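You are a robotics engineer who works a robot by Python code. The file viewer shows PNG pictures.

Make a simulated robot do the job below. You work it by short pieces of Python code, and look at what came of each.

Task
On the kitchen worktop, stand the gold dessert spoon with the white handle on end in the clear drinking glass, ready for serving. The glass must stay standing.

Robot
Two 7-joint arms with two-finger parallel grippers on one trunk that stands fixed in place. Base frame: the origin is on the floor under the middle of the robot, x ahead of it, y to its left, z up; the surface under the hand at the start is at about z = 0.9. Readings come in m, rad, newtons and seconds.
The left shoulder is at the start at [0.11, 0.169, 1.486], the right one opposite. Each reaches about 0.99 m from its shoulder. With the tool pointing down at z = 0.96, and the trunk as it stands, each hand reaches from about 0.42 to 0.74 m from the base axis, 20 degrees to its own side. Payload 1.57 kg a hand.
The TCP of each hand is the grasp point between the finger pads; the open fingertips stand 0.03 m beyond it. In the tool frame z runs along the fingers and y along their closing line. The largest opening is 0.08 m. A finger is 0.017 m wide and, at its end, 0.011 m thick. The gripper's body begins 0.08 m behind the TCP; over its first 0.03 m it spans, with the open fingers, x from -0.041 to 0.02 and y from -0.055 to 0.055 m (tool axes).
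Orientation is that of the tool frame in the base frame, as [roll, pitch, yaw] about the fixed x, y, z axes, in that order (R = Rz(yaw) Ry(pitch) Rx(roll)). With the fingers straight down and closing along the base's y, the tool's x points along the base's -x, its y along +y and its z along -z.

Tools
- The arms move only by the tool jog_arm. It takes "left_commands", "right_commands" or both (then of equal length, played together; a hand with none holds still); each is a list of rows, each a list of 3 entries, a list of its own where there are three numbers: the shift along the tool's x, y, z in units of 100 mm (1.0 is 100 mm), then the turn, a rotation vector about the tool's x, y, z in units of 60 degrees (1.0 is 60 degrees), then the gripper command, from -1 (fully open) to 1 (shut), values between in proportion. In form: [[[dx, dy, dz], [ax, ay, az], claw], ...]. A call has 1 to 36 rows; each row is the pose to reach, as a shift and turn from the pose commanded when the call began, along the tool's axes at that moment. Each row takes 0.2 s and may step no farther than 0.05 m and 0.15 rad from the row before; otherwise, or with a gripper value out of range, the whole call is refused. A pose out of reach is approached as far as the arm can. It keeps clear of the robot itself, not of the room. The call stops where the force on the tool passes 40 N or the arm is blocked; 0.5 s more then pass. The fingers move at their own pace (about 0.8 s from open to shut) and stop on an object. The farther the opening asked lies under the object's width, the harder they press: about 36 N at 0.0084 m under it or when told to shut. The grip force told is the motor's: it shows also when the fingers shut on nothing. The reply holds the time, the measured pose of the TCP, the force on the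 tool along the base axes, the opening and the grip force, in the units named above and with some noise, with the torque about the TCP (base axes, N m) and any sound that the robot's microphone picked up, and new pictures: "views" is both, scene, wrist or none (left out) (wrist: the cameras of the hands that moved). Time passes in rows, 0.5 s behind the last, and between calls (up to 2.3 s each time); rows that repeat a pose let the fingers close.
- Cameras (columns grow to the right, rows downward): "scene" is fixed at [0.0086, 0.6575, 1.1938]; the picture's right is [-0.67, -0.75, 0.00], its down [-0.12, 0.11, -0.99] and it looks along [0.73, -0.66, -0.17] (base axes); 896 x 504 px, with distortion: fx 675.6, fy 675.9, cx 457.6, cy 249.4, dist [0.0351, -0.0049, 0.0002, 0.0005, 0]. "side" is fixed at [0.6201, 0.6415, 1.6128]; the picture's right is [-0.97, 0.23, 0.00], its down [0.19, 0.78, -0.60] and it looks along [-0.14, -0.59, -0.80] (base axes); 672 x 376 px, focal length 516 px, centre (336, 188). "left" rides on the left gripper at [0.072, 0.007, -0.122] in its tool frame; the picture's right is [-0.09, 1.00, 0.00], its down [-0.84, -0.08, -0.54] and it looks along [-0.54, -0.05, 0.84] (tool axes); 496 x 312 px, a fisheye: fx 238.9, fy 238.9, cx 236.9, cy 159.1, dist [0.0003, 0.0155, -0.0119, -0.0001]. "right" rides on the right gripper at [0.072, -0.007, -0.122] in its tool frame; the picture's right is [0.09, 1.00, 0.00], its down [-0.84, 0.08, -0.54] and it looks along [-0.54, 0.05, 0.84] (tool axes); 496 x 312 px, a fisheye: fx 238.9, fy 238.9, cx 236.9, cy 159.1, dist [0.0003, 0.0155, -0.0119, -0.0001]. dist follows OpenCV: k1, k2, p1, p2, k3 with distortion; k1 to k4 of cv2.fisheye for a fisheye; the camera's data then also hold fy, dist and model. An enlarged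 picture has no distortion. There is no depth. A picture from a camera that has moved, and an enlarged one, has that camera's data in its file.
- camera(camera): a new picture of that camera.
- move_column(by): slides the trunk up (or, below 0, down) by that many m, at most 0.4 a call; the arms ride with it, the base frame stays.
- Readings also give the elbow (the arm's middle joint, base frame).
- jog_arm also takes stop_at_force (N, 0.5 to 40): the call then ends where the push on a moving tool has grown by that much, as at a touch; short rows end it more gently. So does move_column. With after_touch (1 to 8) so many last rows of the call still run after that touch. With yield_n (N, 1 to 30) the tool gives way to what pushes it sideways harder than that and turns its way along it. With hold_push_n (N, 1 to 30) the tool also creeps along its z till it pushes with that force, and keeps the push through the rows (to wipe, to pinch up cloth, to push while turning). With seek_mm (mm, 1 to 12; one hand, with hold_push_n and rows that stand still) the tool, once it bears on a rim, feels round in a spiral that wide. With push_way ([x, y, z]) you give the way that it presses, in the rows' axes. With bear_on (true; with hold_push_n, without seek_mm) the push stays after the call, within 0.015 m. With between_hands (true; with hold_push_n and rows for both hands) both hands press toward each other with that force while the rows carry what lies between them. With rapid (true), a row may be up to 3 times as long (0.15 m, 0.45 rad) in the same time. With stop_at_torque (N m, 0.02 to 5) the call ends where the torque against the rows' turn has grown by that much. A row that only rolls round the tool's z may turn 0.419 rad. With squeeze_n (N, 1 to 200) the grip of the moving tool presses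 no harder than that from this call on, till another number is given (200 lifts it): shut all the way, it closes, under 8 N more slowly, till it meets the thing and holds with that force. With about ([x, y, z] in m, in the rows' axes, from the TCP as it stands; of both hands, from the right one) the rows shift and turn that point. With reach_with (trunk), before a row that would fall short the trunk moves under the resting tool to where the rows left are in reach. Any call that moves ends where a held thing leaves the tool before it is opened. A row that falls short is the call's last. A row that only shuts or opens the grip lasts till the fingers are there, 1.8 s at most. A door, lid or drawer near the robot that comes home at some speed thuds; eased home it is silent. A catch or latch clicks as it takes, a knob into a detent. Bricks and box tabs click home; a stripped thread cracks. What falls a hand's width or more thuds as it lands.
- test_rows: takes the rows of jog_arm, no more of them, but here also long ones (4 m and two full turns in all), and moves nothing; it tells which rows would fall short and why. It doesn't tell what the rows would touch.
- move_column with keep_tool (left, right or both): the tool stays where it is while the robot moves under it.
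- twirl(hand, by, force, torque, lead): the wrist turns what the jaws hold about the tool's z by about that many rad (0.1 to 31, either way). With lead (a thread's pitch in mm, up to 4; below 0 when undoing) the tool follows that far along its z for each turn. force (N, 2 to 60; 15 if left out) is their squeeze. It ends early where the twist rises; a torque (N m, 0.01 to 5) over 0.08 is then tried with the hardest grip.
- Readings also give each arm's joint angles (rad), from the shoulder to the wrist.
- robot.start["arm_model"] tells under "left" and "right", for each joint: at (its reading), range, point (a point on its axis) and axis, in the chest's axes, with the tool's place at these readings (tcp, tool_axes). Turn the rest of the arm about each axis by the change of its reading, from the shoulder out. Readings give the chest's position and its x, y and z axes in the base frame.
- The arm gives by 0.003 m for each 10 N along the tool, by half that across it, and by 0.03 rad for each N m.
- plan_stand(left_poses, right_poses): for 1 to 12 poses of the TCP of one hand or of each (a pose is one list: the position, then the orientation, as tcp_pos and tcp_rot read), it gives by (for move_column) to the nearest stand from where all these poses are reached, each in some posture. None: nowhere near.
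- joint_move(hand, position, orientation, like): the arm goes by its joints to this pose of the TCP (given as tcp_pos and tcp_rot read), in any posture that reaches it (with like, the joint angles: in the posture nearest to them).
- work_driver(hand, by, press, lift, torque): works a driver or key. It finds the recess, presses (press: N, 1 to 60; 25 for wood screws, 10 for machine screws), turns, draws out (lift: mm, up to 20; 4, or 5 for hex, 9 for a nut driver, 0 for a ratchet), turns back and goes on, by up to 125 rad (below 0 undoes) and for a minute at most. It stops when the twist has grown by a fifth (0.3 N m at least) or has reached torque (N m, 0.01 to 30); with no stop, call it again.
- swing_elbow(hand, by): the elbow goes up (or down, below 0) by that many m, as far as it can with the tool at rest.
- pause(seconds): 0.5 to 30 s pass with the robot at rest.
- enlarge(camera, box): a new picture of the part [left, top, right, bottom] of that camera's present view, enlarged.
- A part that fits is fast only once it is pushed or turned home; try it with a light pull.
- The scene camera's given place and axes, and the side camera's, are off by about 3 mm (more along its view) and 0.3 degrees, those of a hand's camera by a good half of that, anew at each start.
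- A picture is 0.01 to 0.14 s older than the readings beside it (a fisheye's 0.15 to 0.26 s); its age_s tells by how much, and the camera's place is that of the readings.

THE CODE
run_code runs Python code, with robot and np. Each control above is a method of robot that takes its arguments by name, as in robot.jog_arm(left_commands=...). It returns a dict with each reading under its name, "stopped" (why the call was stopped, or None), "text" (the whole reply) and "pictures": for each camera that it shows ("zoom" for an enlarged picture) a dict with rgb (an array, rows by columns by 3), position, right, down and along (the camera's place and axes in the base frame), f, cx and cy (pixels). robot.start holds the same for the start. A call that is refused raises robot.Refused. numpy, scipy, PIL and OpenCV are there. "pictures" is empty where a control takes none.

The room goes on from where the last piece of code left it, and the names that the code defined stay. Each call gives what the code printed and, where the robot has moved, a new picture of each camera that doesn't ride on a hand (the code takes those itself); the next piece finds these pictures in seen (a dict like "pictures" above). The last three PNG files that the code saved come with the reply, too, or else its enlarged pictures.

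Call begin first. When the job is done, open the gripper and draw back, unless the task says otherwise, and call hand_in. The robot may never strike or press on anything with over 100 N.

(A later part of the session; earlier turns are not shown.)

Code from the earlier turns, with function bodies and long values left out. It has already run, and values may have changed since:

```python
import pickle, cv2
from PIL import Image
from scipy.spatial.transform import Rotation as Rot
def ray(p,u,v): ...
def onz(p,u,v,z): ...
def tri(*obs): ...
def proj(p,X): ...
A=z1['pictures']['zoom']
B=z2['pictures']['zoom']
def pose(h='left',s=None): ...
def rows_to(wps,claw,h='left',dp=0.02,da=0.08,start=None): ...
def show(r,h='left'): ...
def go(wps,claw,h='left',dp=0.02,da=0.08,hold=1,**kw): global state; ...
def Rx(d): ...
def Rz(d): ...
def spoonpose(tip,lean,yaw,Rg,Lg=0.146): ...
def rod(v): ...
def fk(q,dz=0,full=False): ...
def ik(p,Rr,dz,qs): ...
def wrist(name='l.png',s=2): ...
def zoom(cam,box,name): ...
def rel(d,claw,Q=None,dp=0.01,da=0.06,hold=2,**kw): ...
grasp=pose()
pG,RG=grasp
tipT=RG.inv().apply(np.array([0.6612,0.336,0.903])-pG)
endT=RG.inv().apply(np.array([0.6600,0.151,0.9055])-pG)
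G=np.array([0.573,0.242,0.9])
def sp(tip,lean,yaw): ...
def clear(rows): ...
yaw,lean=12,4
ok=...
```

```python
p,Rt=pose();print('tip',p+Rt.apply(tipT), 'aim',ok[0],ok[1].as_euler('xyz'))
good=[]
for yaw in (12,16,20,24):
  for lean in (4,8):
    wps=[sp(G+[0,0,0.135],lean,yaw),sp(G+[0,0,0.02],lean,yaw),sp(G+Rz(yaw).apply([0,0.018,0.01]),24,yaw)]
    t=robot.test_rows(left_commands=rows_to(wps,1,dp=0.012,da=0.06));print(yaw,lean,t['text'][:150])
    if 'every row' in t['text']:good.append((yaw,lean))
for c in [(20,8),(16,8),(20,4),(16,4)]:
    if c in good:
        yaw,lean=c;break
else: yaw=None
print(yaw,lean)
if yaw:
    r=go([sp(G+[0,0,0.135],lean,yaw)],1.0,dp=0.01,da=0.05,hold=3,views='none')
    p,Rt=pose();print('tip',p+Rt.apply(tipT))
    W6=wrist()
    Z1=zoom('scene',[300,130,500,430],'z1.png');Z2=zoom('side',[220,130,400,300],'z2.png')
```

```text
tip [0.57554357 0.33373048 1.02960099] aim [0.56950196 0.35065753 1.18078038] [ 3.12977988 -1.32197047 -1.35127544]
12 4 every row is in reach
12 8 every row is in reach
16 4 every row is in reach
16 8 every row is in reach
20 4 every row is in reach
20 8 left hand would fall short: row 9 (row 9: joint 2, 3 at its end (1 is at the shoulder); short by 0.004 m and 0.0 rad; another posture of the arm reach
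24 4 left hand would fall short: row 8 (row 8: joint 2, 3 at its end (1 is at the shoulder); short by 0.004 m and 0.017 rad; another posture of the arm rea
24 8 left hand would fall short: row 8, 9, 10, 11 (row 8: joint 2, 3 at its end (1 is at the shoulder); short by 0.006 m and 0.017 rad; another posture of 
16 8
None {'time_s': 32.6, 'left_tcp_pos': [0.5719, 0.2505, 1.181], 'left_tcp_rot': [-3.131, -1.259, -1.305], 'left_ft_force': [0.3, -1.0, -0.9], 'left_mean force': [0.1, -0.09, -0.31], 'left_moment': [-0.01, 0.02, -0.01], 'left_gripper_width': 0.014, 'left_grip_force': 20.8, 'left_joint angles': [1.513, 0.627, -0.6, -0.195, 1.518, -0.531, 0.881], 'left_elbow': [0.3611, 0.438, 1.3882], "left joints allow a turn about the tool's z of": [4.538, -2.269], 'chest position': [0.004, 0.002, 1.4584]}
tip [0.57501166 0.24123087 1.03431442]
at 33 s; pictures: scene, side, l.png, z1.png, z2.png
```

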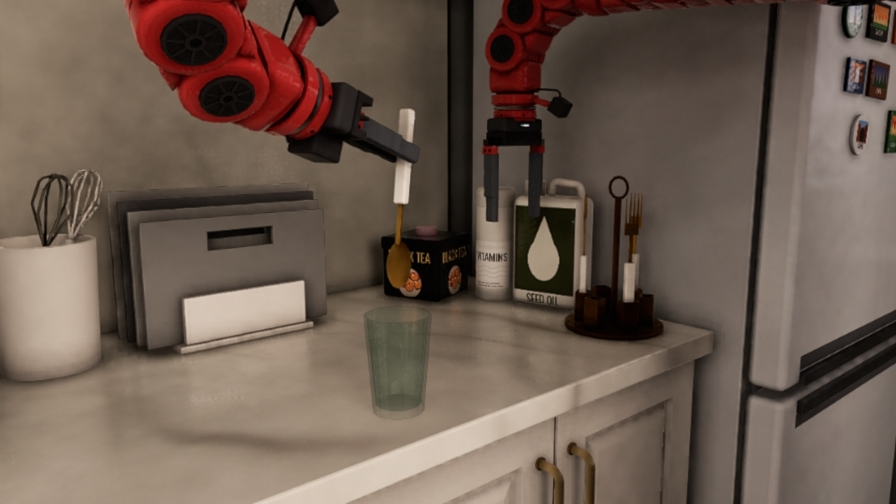

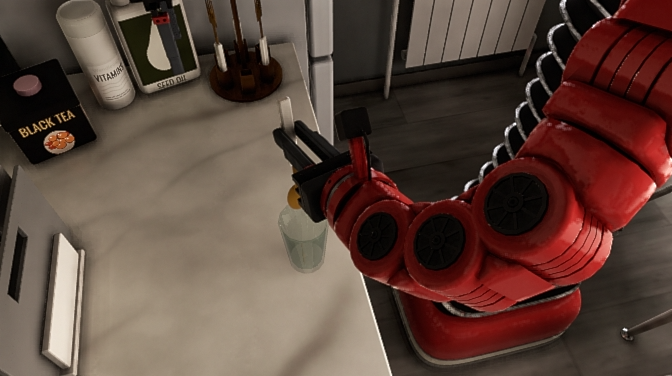

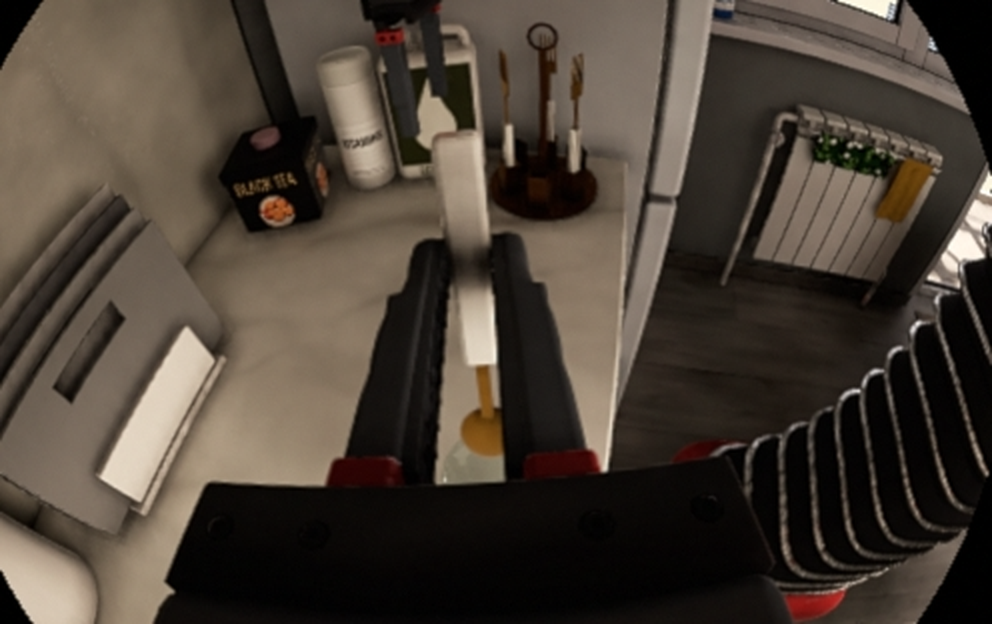

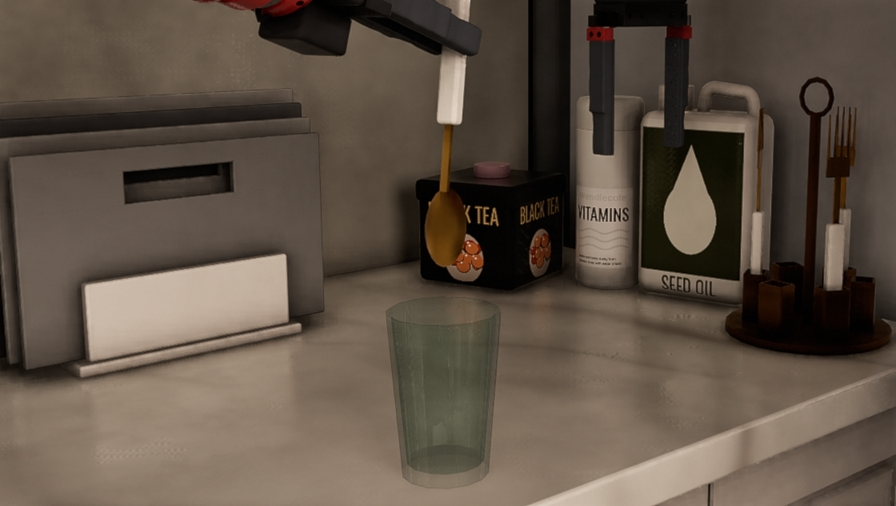

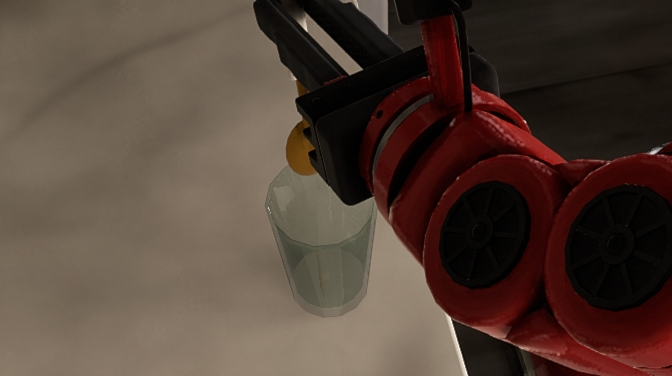

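```python
p,Rt=pose();tp=p+Rt.apply(tipT)
print('tip tri',tri((Z1,443,267),(Z2,306,175)),'pred',proj(Z1,tp),proj(Z2,tp))
Gc=np.array([0.5708,0.241,0])
def circ(z,r,n=60):
    a=np.linspace(0,2*np.pi,n);return Gc+np.c_[r*np.cos(a),r*np.sin(a),z+0*a]
for z,rr in ((1.0075,0.0355),(1.0075,0.033),(0.9,0.0285),(0.909,0.0255)):
    a=proj(A,circ(z,rr));b=proj(B,circ(z,rr));print(z,rr,a.min(0).round(),a.max(0).round(),b.min(0).round(),b.max(0).round())
im=A['rgb'].copy()
for z,rr in ((1.0075,0.0355),(0.9,0.0285),(0.909,0.0255)):
    for u in proj(A,circ(z,rr)): cv2.circle(im,tuple(np.round(u).astype(int).tolist()),1,(255,0,0),-1)
Image.fromarray(im[40:480,400:740]).resize((680,880)).save('fit.png')
```

```text
tip tri (array([0.578 , 0.2363, 1.0322]), [0.0014, 0.0014]) pred [[437.62719939 266.89568482]] [[312.54467133 176.28874849]]
1.0075 0.0355 [457.  80.] [670. 135.] [331.  45.] [450. 145.]
1.0075 0.033 [465.  82.] [663. 133.] [336.  49.] [446. 141.]
0.9 0.0285 [485. 378.] [652. 445.] [356. 146.] [442. 221.]
0.909 0.0255 [494. 357.] [643. 415.] [360. 143.] [437. 210.]
at 33 s; pictures: fit.png
```

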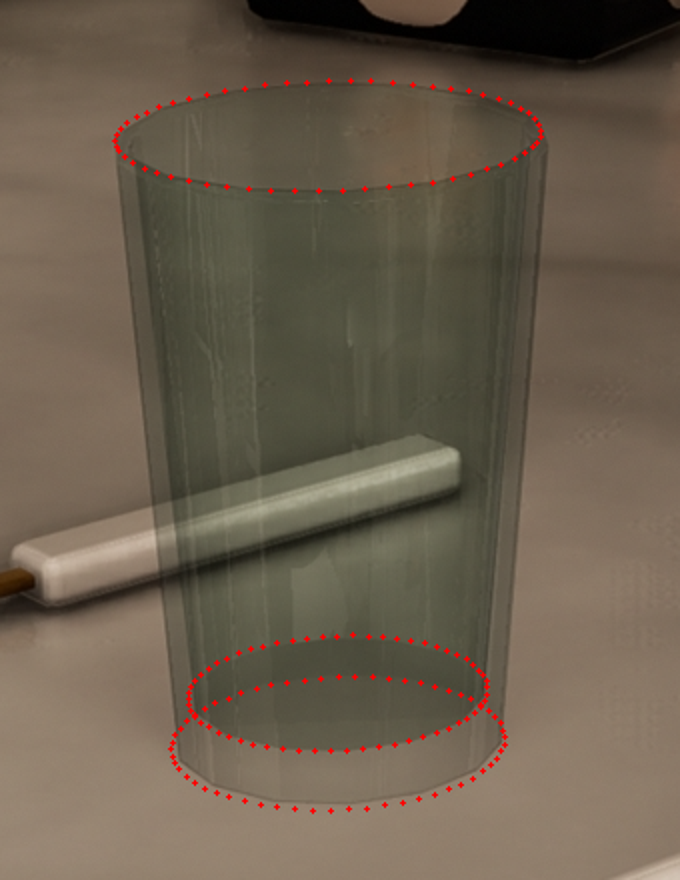

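```python
r=rel([-0.005,0.004,-0.01],1.0,dp=0.005)
p,Rt=pose()
print(robot.test_rows(left_commands=rows_to([(p+[0,0,-0.085],Rt)],1,dp=0.005))['text'])
r=rel([0,0,-0.085],1.0,dp=0.005,stop_at_force=3)
p,Rt=pose();tp=p+Rt.apply(tipT);print('tip',tp)
W7=wrist()
Z1=zoom('scene',[320,230,480,430],'z1.png');Z2=zoom('side',[240,160,380,290],'z2.png')
print(proj(Z1,tp),proj(Z2,tp))
```

```text
None {'time_s': 33.7, 'left_tcp_pos': [0.5649, 0.2533, 1.1718], 'left_tcp_rot': [-3.131, -1.259, -1.305], 'left_ft_force': [-0.1, -0.3, -1.5], 'left_mean force': [-0.3, -0.14, -0.56], 'left_moment': [0.01, -0.02, 0.0], 'left_gripper_width': 0.014, 'left_grip_force': 20.3, 'left_joint angles': [1.517, 0.618, -0.592, -0.199, 1.491, -0.531, 0.857], 'left_elbow': [0.3557, 0.4437, 1.3813], "left joints allow a turn about the tool's z of": [4.538, -2.269], 'chest position': [0.0038, 0.002, 1.4584]}
every row is in reach
None {'time_s': 37.6, 'left_tcp_pos': [0.5644, 0.2548, 1.0879], 'left_tcp_rot': [-3.131, -1.259, -1.305], 'left_ft_force': [-0.3, 0.0, -0.1], 'left_mean force': [0.16, 0.48, -0.67], 'left_moment': [0.0, 0.02, 0.0], 'left_gripper_width': 0.014, 'left_grip_force': 20.8, 'left_joint angles': [1.346, 0.506, -0.408, -0.175, 1.147, -0.506, 0.805], 'left_elbow': [0.3631, 0.4527, 1.3095], "left joints allow a turn about the tool's z of": [4.363, -2.443], 'chest position': [0.0041, 0.0019, 1.4584]}
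tip [0.56751166 0.24553087 0.94121442]
[[438.49455516 367.08794701]] [[331.2638155 249.6760368]]
at 38 s; pictures: scene, side, l.png, z1.png, z2.png
```

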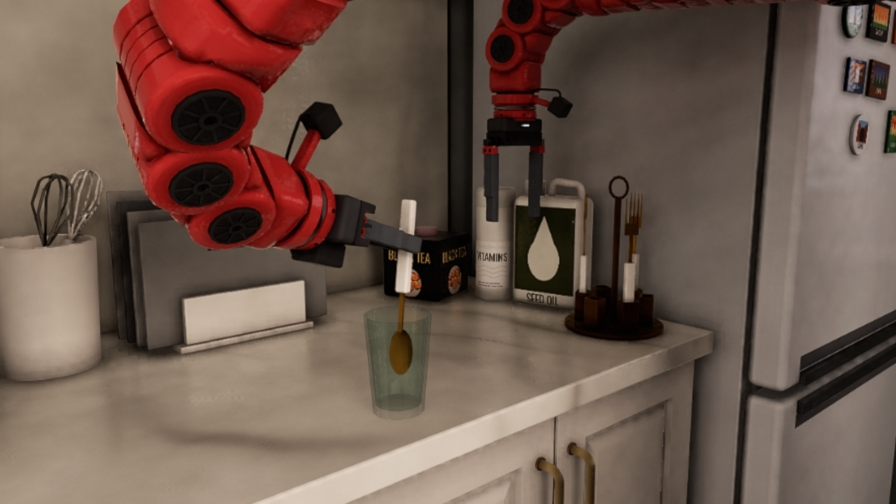

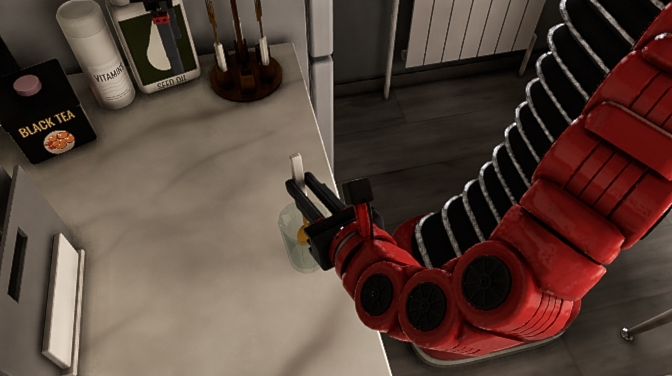

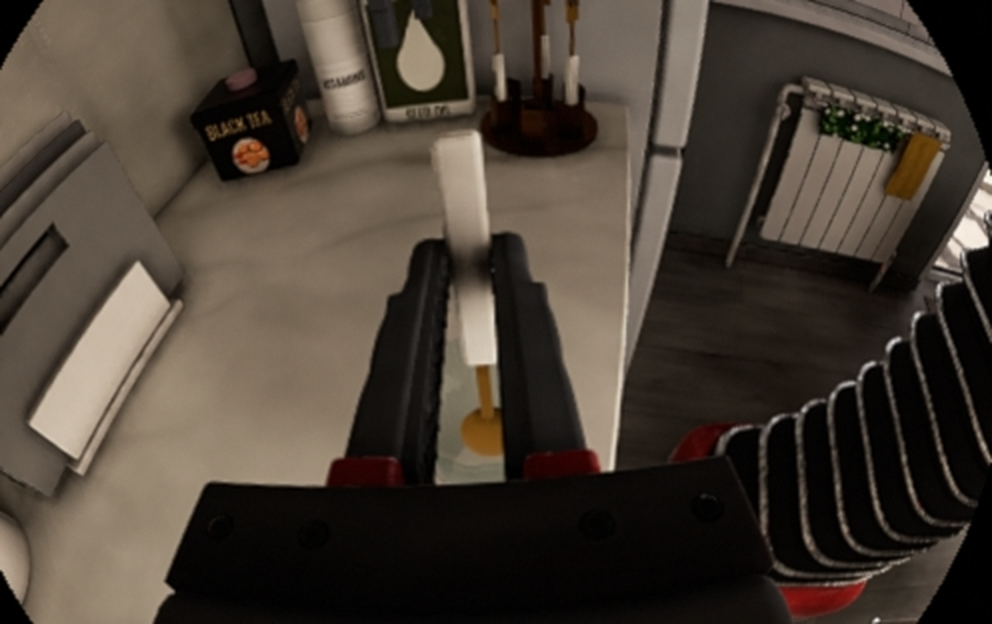

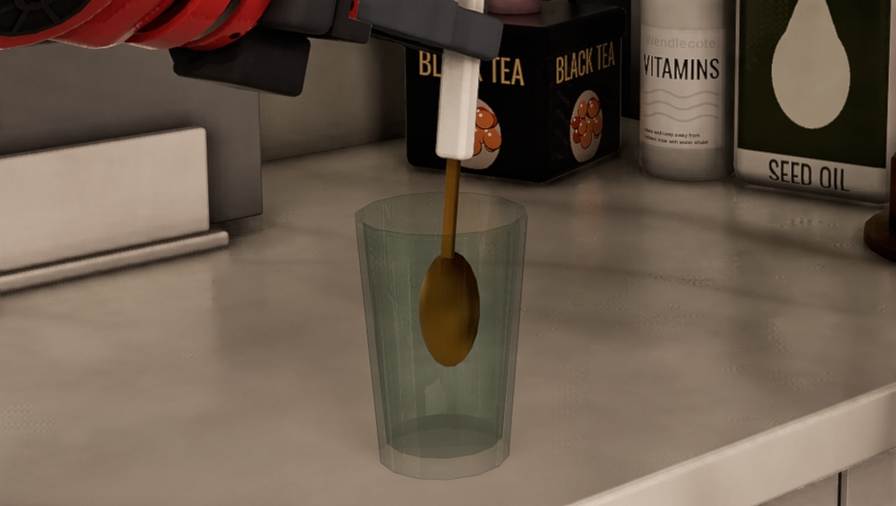

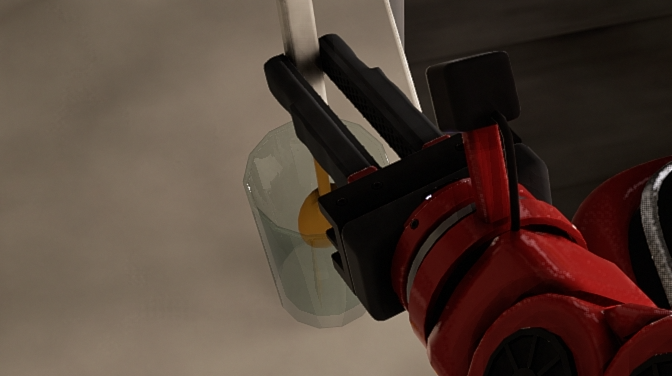

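```python
Za=zoom('scene',[350,180,450,300],'z1.png');Zb=zoom('side',[260,140,350,260],'z2.png')
e=p+Rt.apply(endT)
print('end pred',e.round(4),proj(Za,e),proj(Zb,e))
ax=(e-tp)/np.linalg.norm(e-tp);print(ax)
for s in (0,0.024,0.048,0.089):
    print(s,proj(Za,tp+s*ax).round(),proj(Zb,tp+s*ax).round(),proj(Z1,tp+s*ax).round())
```

```text
end pred [0.5728 0.2242 1.1249] [[477.50831545  92.82997316]] [[302.58184956  52.52528087]]
[ 0.0287412  -0.11552519  0.99288865]
0 [[432. 821.]] [[347. 333.]] [[438. 367.]]
0.024 [[438. 728.]] [[342. 302.]] [[442. 311.]]
0.048 [[444. 635.]] [[337. 270.]] [[445. 255.]]
0.089 [[454. 474.]] [[327. 211.]] [[451. 158.]]
at 38 s; pictures: z1.png, z2.png
```

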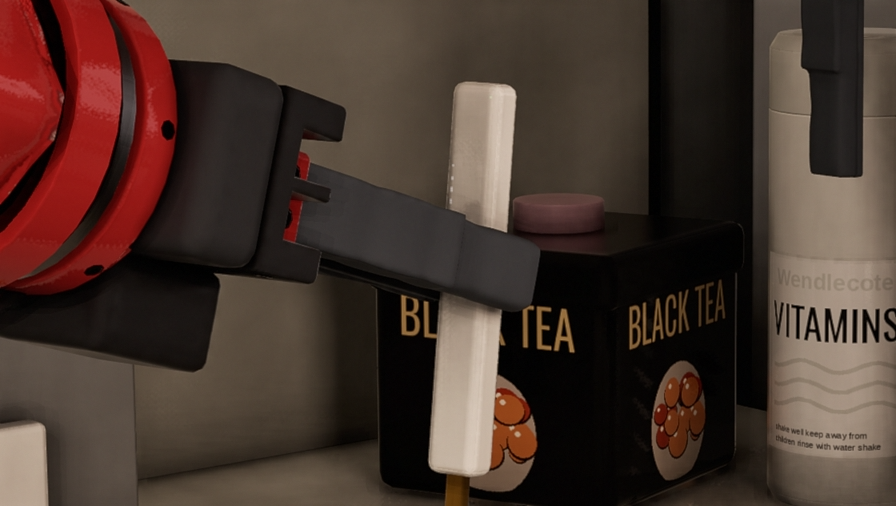

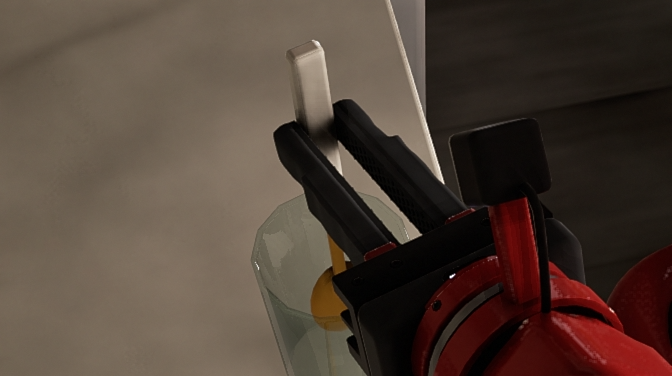

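```python
print(tri((Za,486,86),(Zb,303,48)))
G=np.array([0.5712,0.2425,0.9])
u=Rz(16).apply([0,1,0])
w=sp(G+u*0.016+[0,0,0.017],22,16)
print(robot.test_rows(left_commands=rows_to([w],1,dp=0.004,da=0.025))['text'])
r=go([w],1.0,dp=0.004,da=0.025,hold=3,views='none',stop_at_force=2.5)
p,Rt=pose();tp=p+Rt.apply(tipT);print('tip',tp,tp-G)
W7=wrist()
Z1=zoom('scene',[330,230,490,430],'z1.png');Z2=zoom('side',[240,160,380,290],'z2.png')
```

```text
(array([0.5721, 0.2225, 1.1263]), [0.0005, 0.0005])
every row is in reach
None {'time_s': 40.6, 'left_tcp_pos': [0.5763, 0.2309, 1.0593], 'left_tcp_rot': [3.136, -1.001, -1.282], 'left_ft_force': [-0.3, -0.5, -0.3], 'left_mean force': [-0.14, 0.29, -0.84], 'left_moment': [-0.01, 0.0, 0.01], 'left_gripper_width': 0.014, 'left_grip_force': 20.3, 'left_joint angles': [1.361, 0.546, -0.531, -0.199, 1.175, -0.412, 0.866], 'left_elbow': [0.3845, 0.4137, 1.3411], "left joints allow a turn about the tool's z of": [4.363, -2.269], 'chest position': [0.0055, 0.0011, 1.4687]}
tip [0.56803117 0.25763914 0.91497777] [-0.00316883  0.01513914  0.01497777]
at 41 s; pictures: scene, side, l.png, z1.png, z2.png
```

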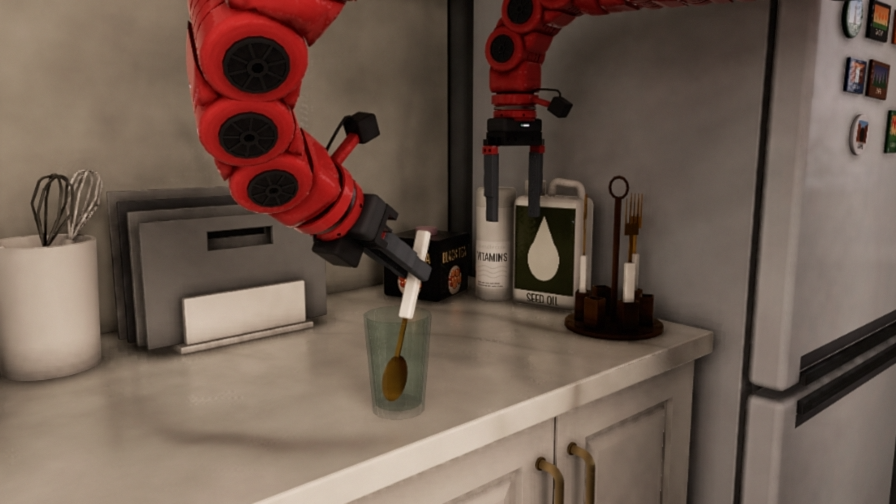

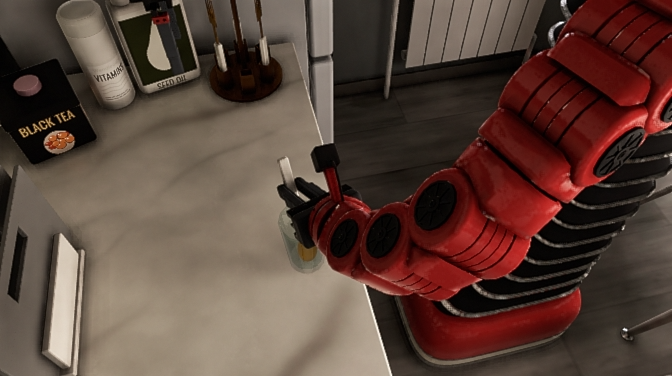

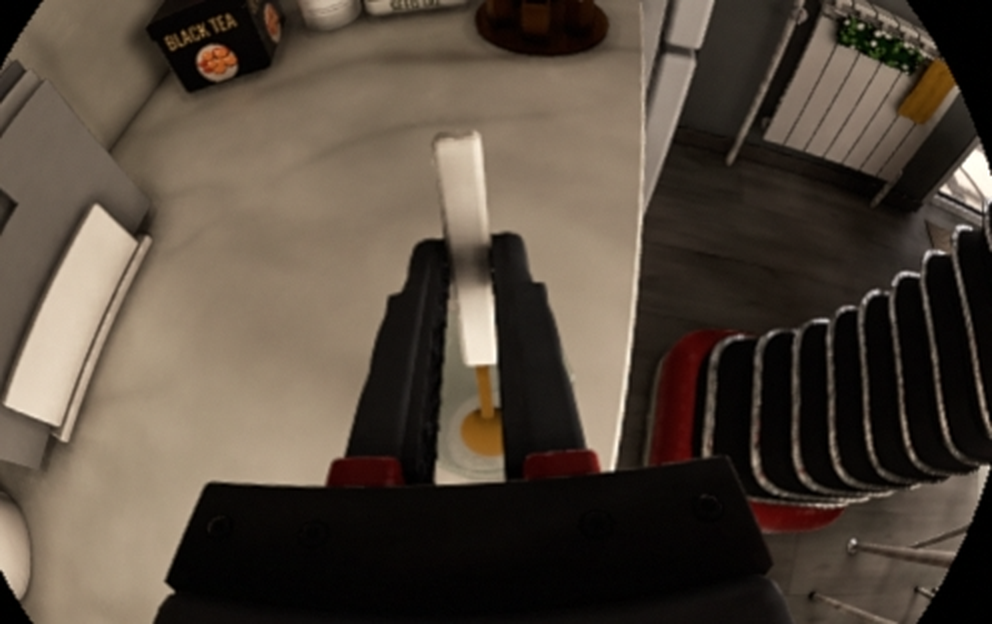

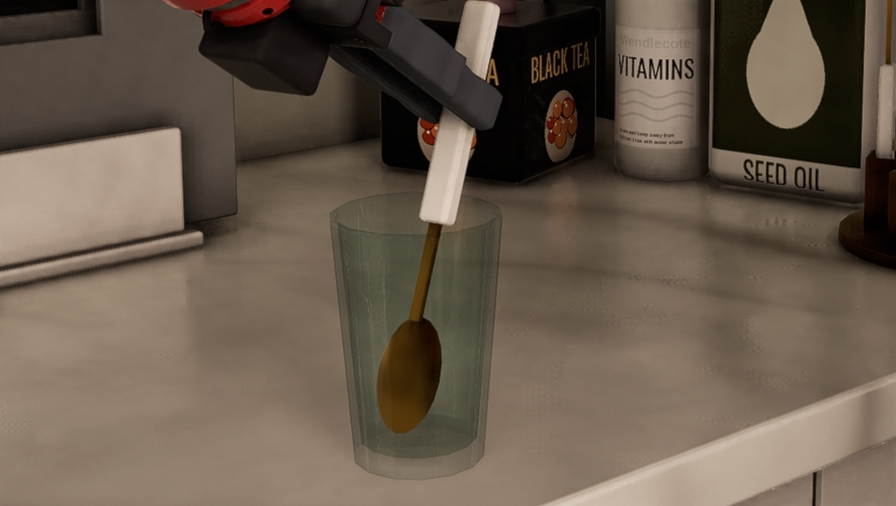

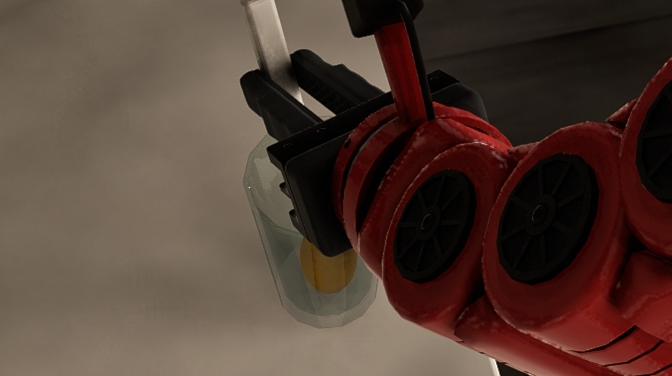

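```python
r=rel(u*0.002+[0,0,-0.009],1.0,dp=0.001,stop_at_force=1.8)
p,Rt=pose();tp=p+Rt.apply(tipT);print('tip',tp,tp-G)
r=robot.pause(seconds=1.0);state=r;show(r)
W7=wrist()
Z1=zoom('scene',[340,290,460,425],'z1.png')
```

```text
stopped in row 11 (left hand): the force on the tool changed by as much as was asked; the commanded pose now lies on the row's line, as far along as the tool got {'time_s': 43.4, 'left_tcp_pos': [0.574, 0.2329, 1.0538], 'left_tcp_rot': [3.136, -1.004, -1.285], 'left_ft_force': [1.3, -0.1, -0.7], 'left_moment': [-0.03, -0.06, -0.01], 'left_gripper_width': 0.014, 'left_grip_force': 20.7, 'left_joint angles': [1.351, 0.538, -0.517, -0.199, 1.154, -0.41, 0.857], 'left_elbow': [0.3836, 0.4121, 1.3351], "left joints allow a turn about the tool's z of": [4.189, -2.269], 'chest position': [0.0057, 0.0012, 1.4687]}
tip [0.56593353 0.2592483  0.90939446] [-0.00526647  0.0167483   0.00939446]
None {'time_s': 44.4, 'left_tcp_pos': [0.5739, 0.2328, 1.0539], 'left_tcp_rot': [3.136, -1.002, -1.284], 'left_ft_force': [0.8, 0.7, -0.3], 'left_mean force': [0.52, -0.26, -0.28], 'left_moment': [-0.03, -0.01, 0.03], 'left_gripper_width': 0.014, 'left_grip_force': 20.7, 'left_joint angles': [1.351, 0.539, -0.518, -0.199, 1.154, -0.41, 0.857], 'left_elbow': [0.3836, 0.4121, 1.3351], 'chest position': [0.0055, 0.001, 1.4687]}
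at 44 s; pictures: scene, side, l.png, z1.png
```

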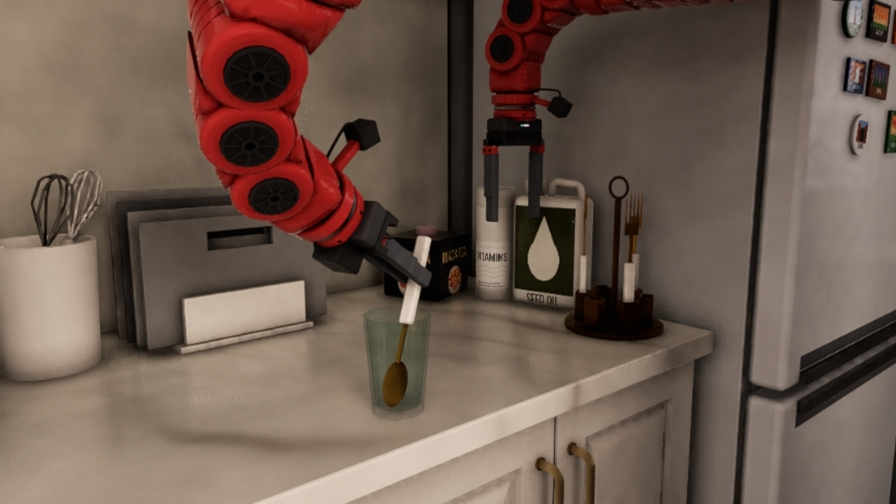

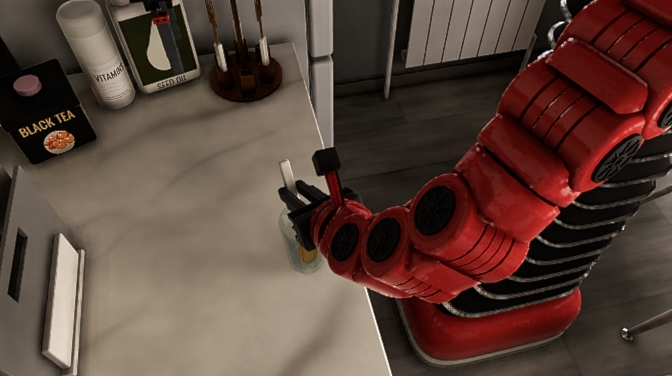

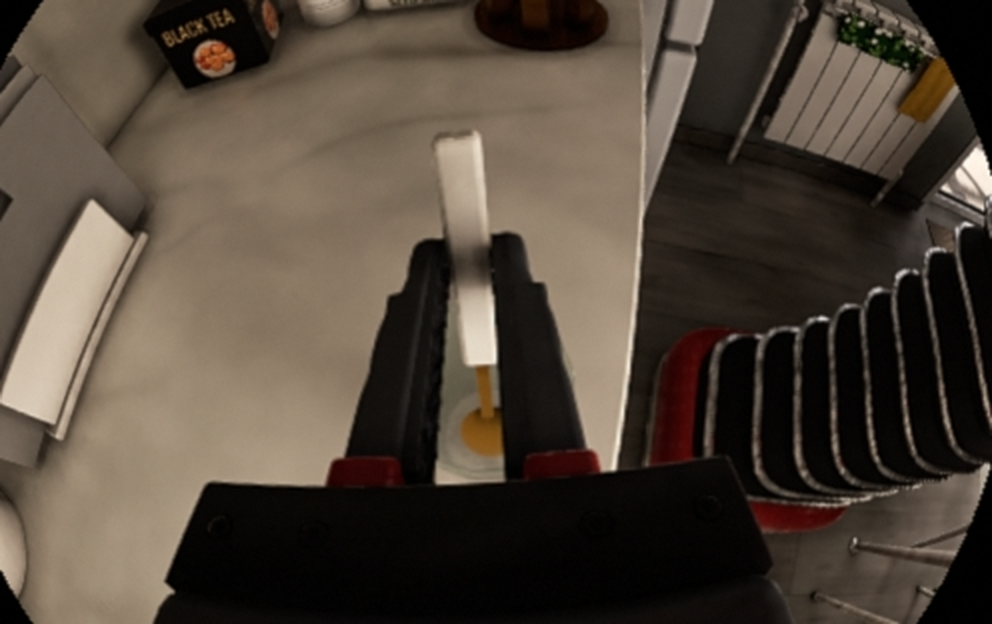

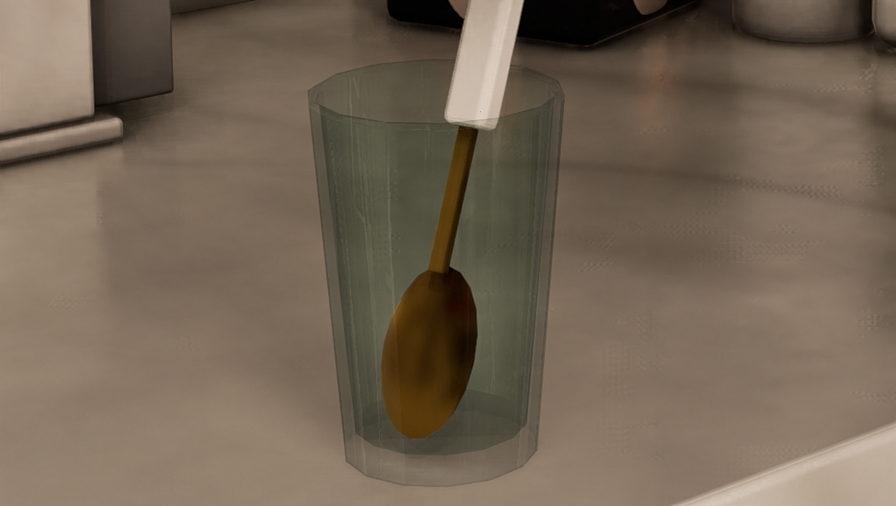

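```python
z=[0,0,0]
rows=[[z,z,c] for c in (0.7,0.62,0.55,0.5,0.5,0.5,0.4,0.3,0.15,0.0,-0.1,-0.1,-0.1,-0.1)]
r=robot.jog_arm(left_commands=rows,views='none');state=r;print(r['text'])
W8=wrist()
Z1=zoom('scene',[330,220,490,430],'z1.png');Z2=zoom('side',[240,140,380,290],'z2.png')
```

```text
time_s: 47.9
left_tcp_pos: [0.5738, 0.233, 1.0535]
left_tcp_rot: [3.129, -1.006, -1.28]
left_ft_force: [-0.3, -0.6, -0.1]
left_mean force: [0.01, -0.06, 0.02]
left_moment: [-0.02, 0.03, -0.05]
left_gripper_width: 0.0442
left_grip_force: 0.1
left_joint angles: [1.344, 0.538, -0.511, -0.199, 1.148, -0.412, 0.859]
left_elbow: [0.3819, 0.4184, 1.3371]
right_tcp_pos: [0.7153, -0.0843, 1.0966]
right_tcp_rot: [-3.139, -0.003, 3.14]
right_ft_force: [-0.2, 0.2, 0.1]
right_mean force: [-0.08, 0.01, -0.22]
right_moment: [-0.01, -0.01, 0.01]
right_gripper_width: 0.0799
right_grip_force: 0.1
right_joint angles: [0.134, 0.527, -0.185, -0.002, 0.002, -0.525, 0.237]
right_elbow: [0.5276, -0.1307, 1.3969]
left joints allow a turn about the tool's z of: [4.189, -2.269]
trunk travel left (down, up): [-0.868, 0.022]
chest position: [0.0055, 0.001, 1.4687]
chest axes: [[1.0, 0.0, -0.0032], [0.0, 1.0, -0.001], [0.0032, 0.001, 1.0]]
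at 48 s; pictures: scene, side, l.png, z1.png, z2.png
```

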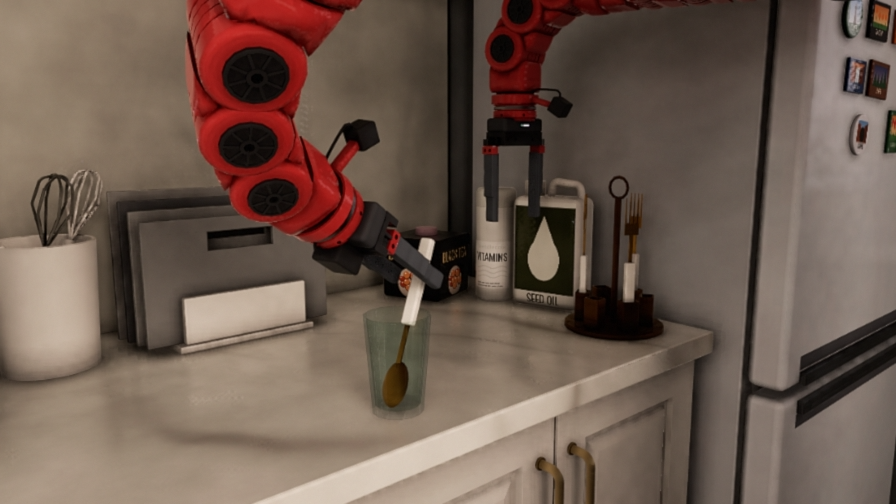

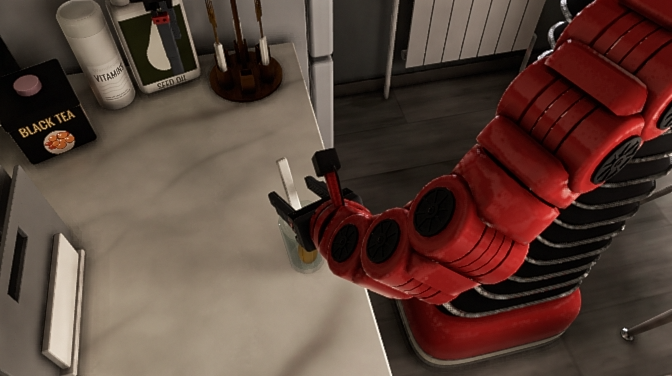

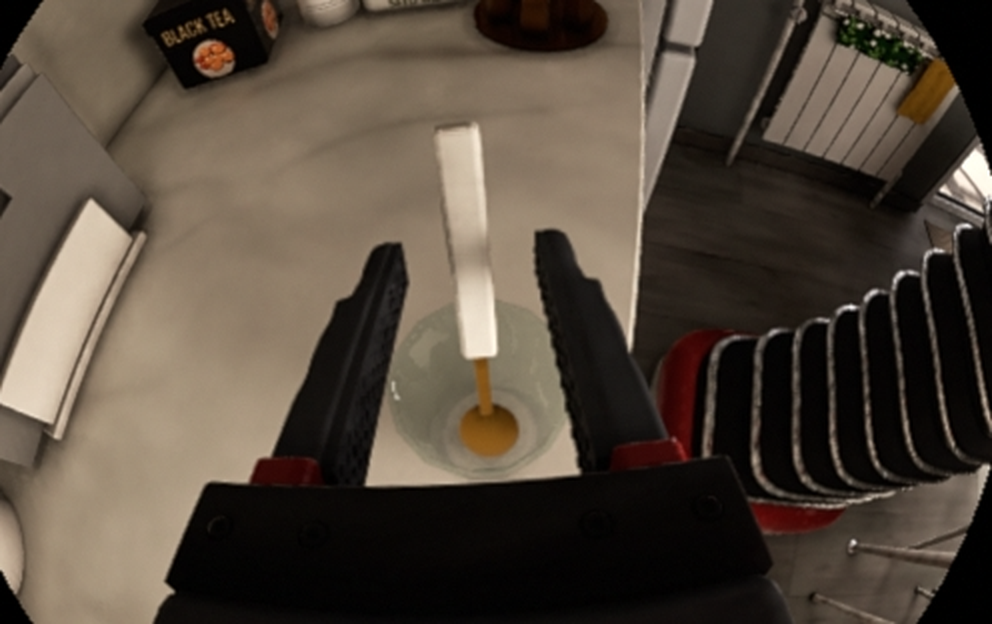

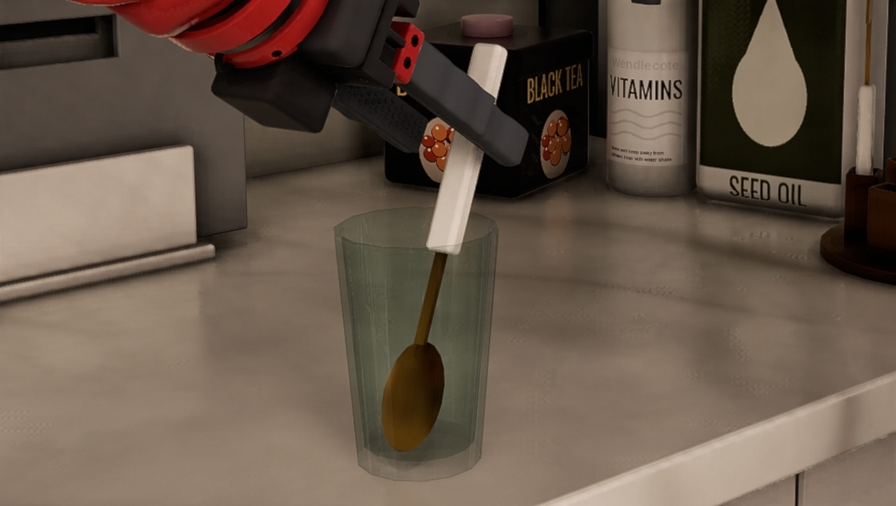

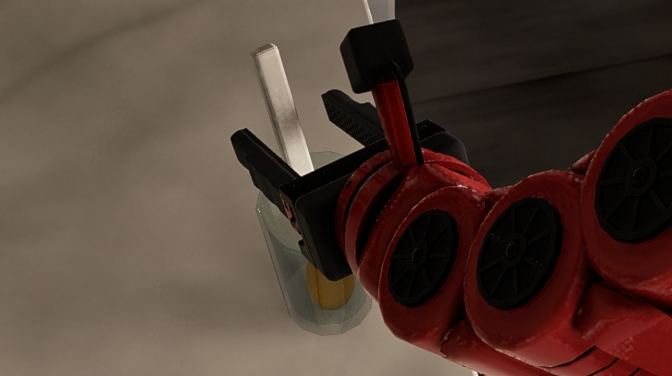

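```python
p,Rt=pose()
w=[(p+Rt.apply([0,0,-0.07]),Rt),(p+Rt.apply([0,0,-0.14])+[0,0,0.02],Rt)]
t=robot.test_rows(left_commands=rows_to(w,-0.1,dp=0.01));print(t['text'])
if 'every row' not in t['text']: w=w[:1]
r=go(w,-0.1,dp=0.01,views='none')
r=rel([0,0,0],-1.0,hold=3)
Za=zoom('scene',[330,220,490,430],'z0.png')
r=robot.pause(seconds=5);state=r;show(r)
W9=wrist()
Z1=zoom('scene',[330,220,490,430],'z1.png');Z2=zoom('side',[240,140,380,290],'z2.png')
print(np.abs(Za['rgb'].astype(float)-Z1['rgb']).mean())
```

```text
every row is in reach
None {'time_s': 51.9, 'left_tcp_pos': [0.5422, 0.3462, 1.1496], 'left_tcp_rot': [3.129, -1.006, -1.28], 'left_ft_force': [-0.5, -0.8, -0.1], 'left_moment': [0.02, 0.01, 0.01], 'left_gripper_width': 0.0442, 'left_grip_force': 0.1, 'left_joint angles': [1.578, 0.585, -0.518, -0.133, 1.093, -0.536, 1.031], 'left_elbow': [0.3285, 0.4834, 1.3917], "left joints allow a turn about the tool's z of": [4.363, -2.269], 'chest position': [0.0039, 0.0016, 1.465]}
None {'time_s': 53.2, 'left_tcp_pos': [0.5421, 0.346, 1.1491], 'left_tcp_rot': [3.141, -1.0, -1.288], 'left_ft_force': [0.0, 0.8, 0.3], 'left_mean force': [0.02, -0.1, -0.12], 'left_moment': [-0.02, 0.02, 0.01], 'left_gripper_width': 0.0801, 'left_grip_force': 0.1, 'left_joint angles': [1.585, 0.586, -0.524, -0.133, 1.096, -0.532, 1.028], 'left_elbow': [0.3287, 0.4808, 1.3908], "left joints allow a turn about the tool's z of": [4.363, -2.269], 'chest position': [0.0038, 0.0017, 1.465]}
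None {'time_s': 58.2, 'left_tcp_pos': [0.5421, 0.346, 1.1491], 'left_tcp_rot': [3.141, -1.0, -1.288], 'left_ft_force': [-0.8, -0.7, 0.3], 'left_mean force': [-0.03, 0.03, -0.01], 'left_moment': [0.0, -0.01, -0.02], 'left_gripper_width': 0.0801, 'left_grip_force': 0.1, 'left_joint angles': [1.585, 0.586, -0.524, -0.133, 1.096, -0.532, 1.028], 'left_elbow': [0.3287, 0.4808, 1.3908], 'chest position': [0.0038, 0.0017, 1.465]}
0.8107104625447017
at 58 s; pictures: scene, side, l.png, z1.png, z2.png
```

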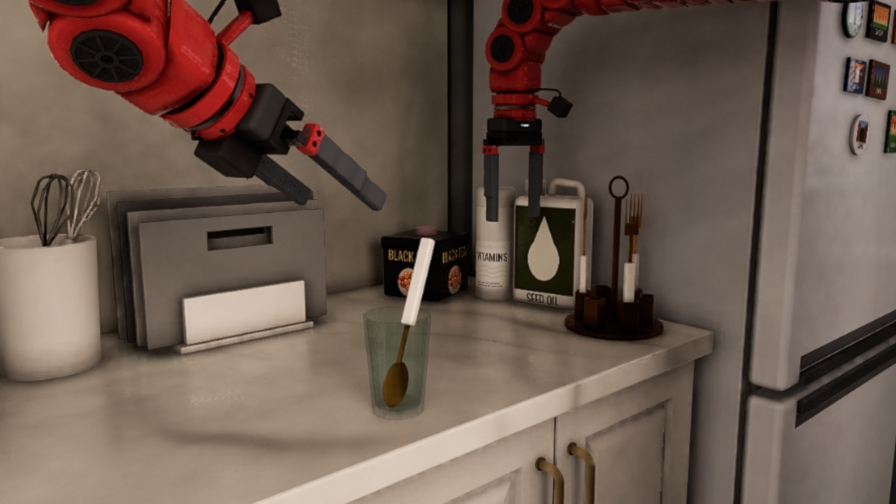

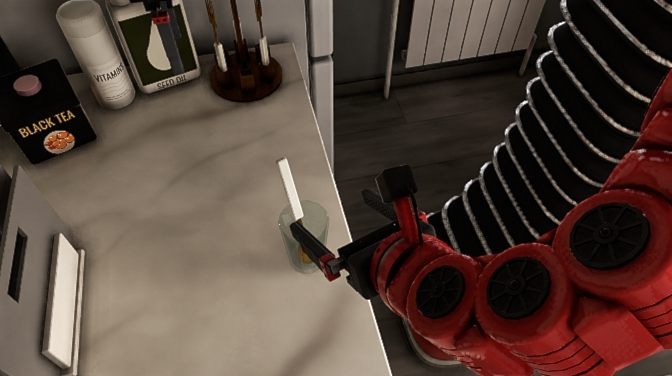

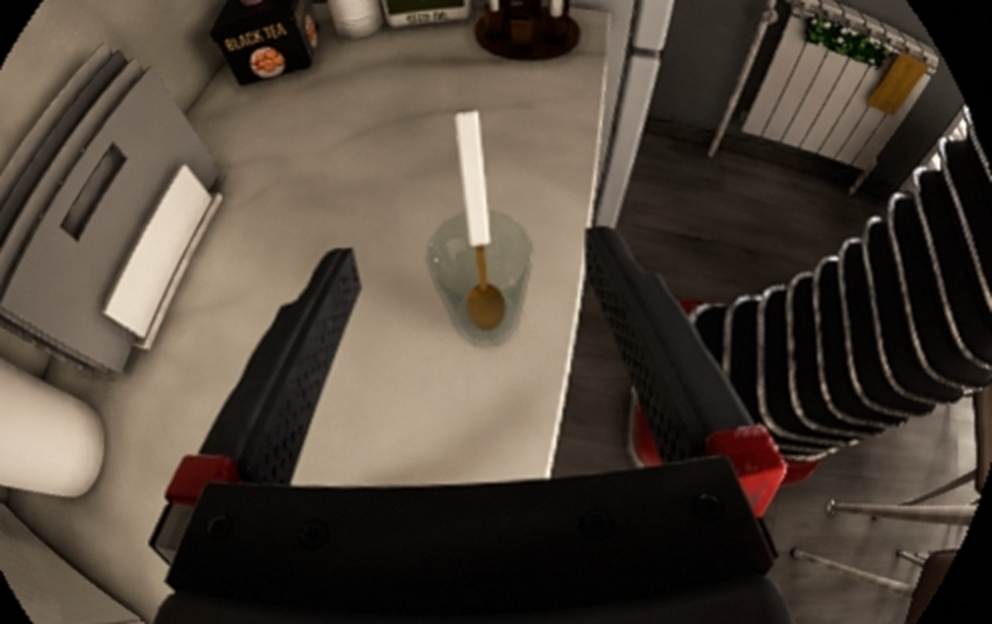

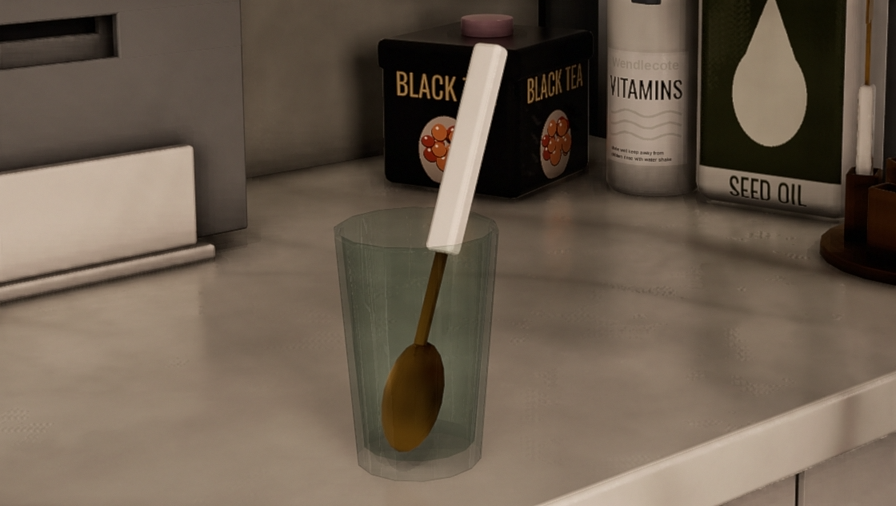

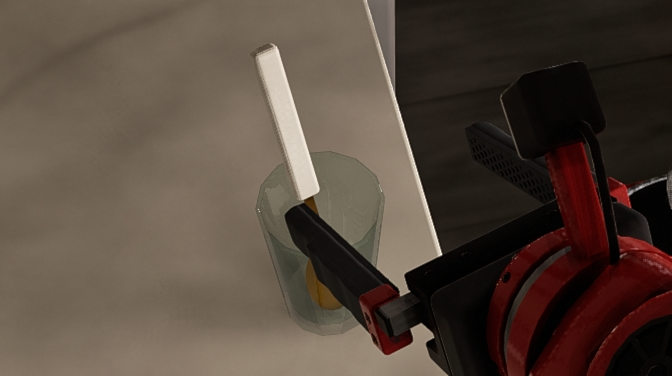

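```python
e,_=tri((Z1,490,47),(Z2,264,49));n,_=tri((Z1,443,250),(Z2,309,195))
d=e-n;print(e,n,'lean',np.degrees(np.arccos(d[2]/np.linalg.norm(d))))
print('glass top',tri((Z1,416,227),(Z2,321,204)))
```

```text
[0.5865 0.1858 1.0795] [0.5743 0.2248 0.992 ] lean 25.033206699035322
glass top (array([0.5701, 0.2425, 1.0068]), [0.0007, 0.0007])
at 58 s; pictures: none, as the robot has not moved
```

Request:
hand_in()

```text
Handed in.
```

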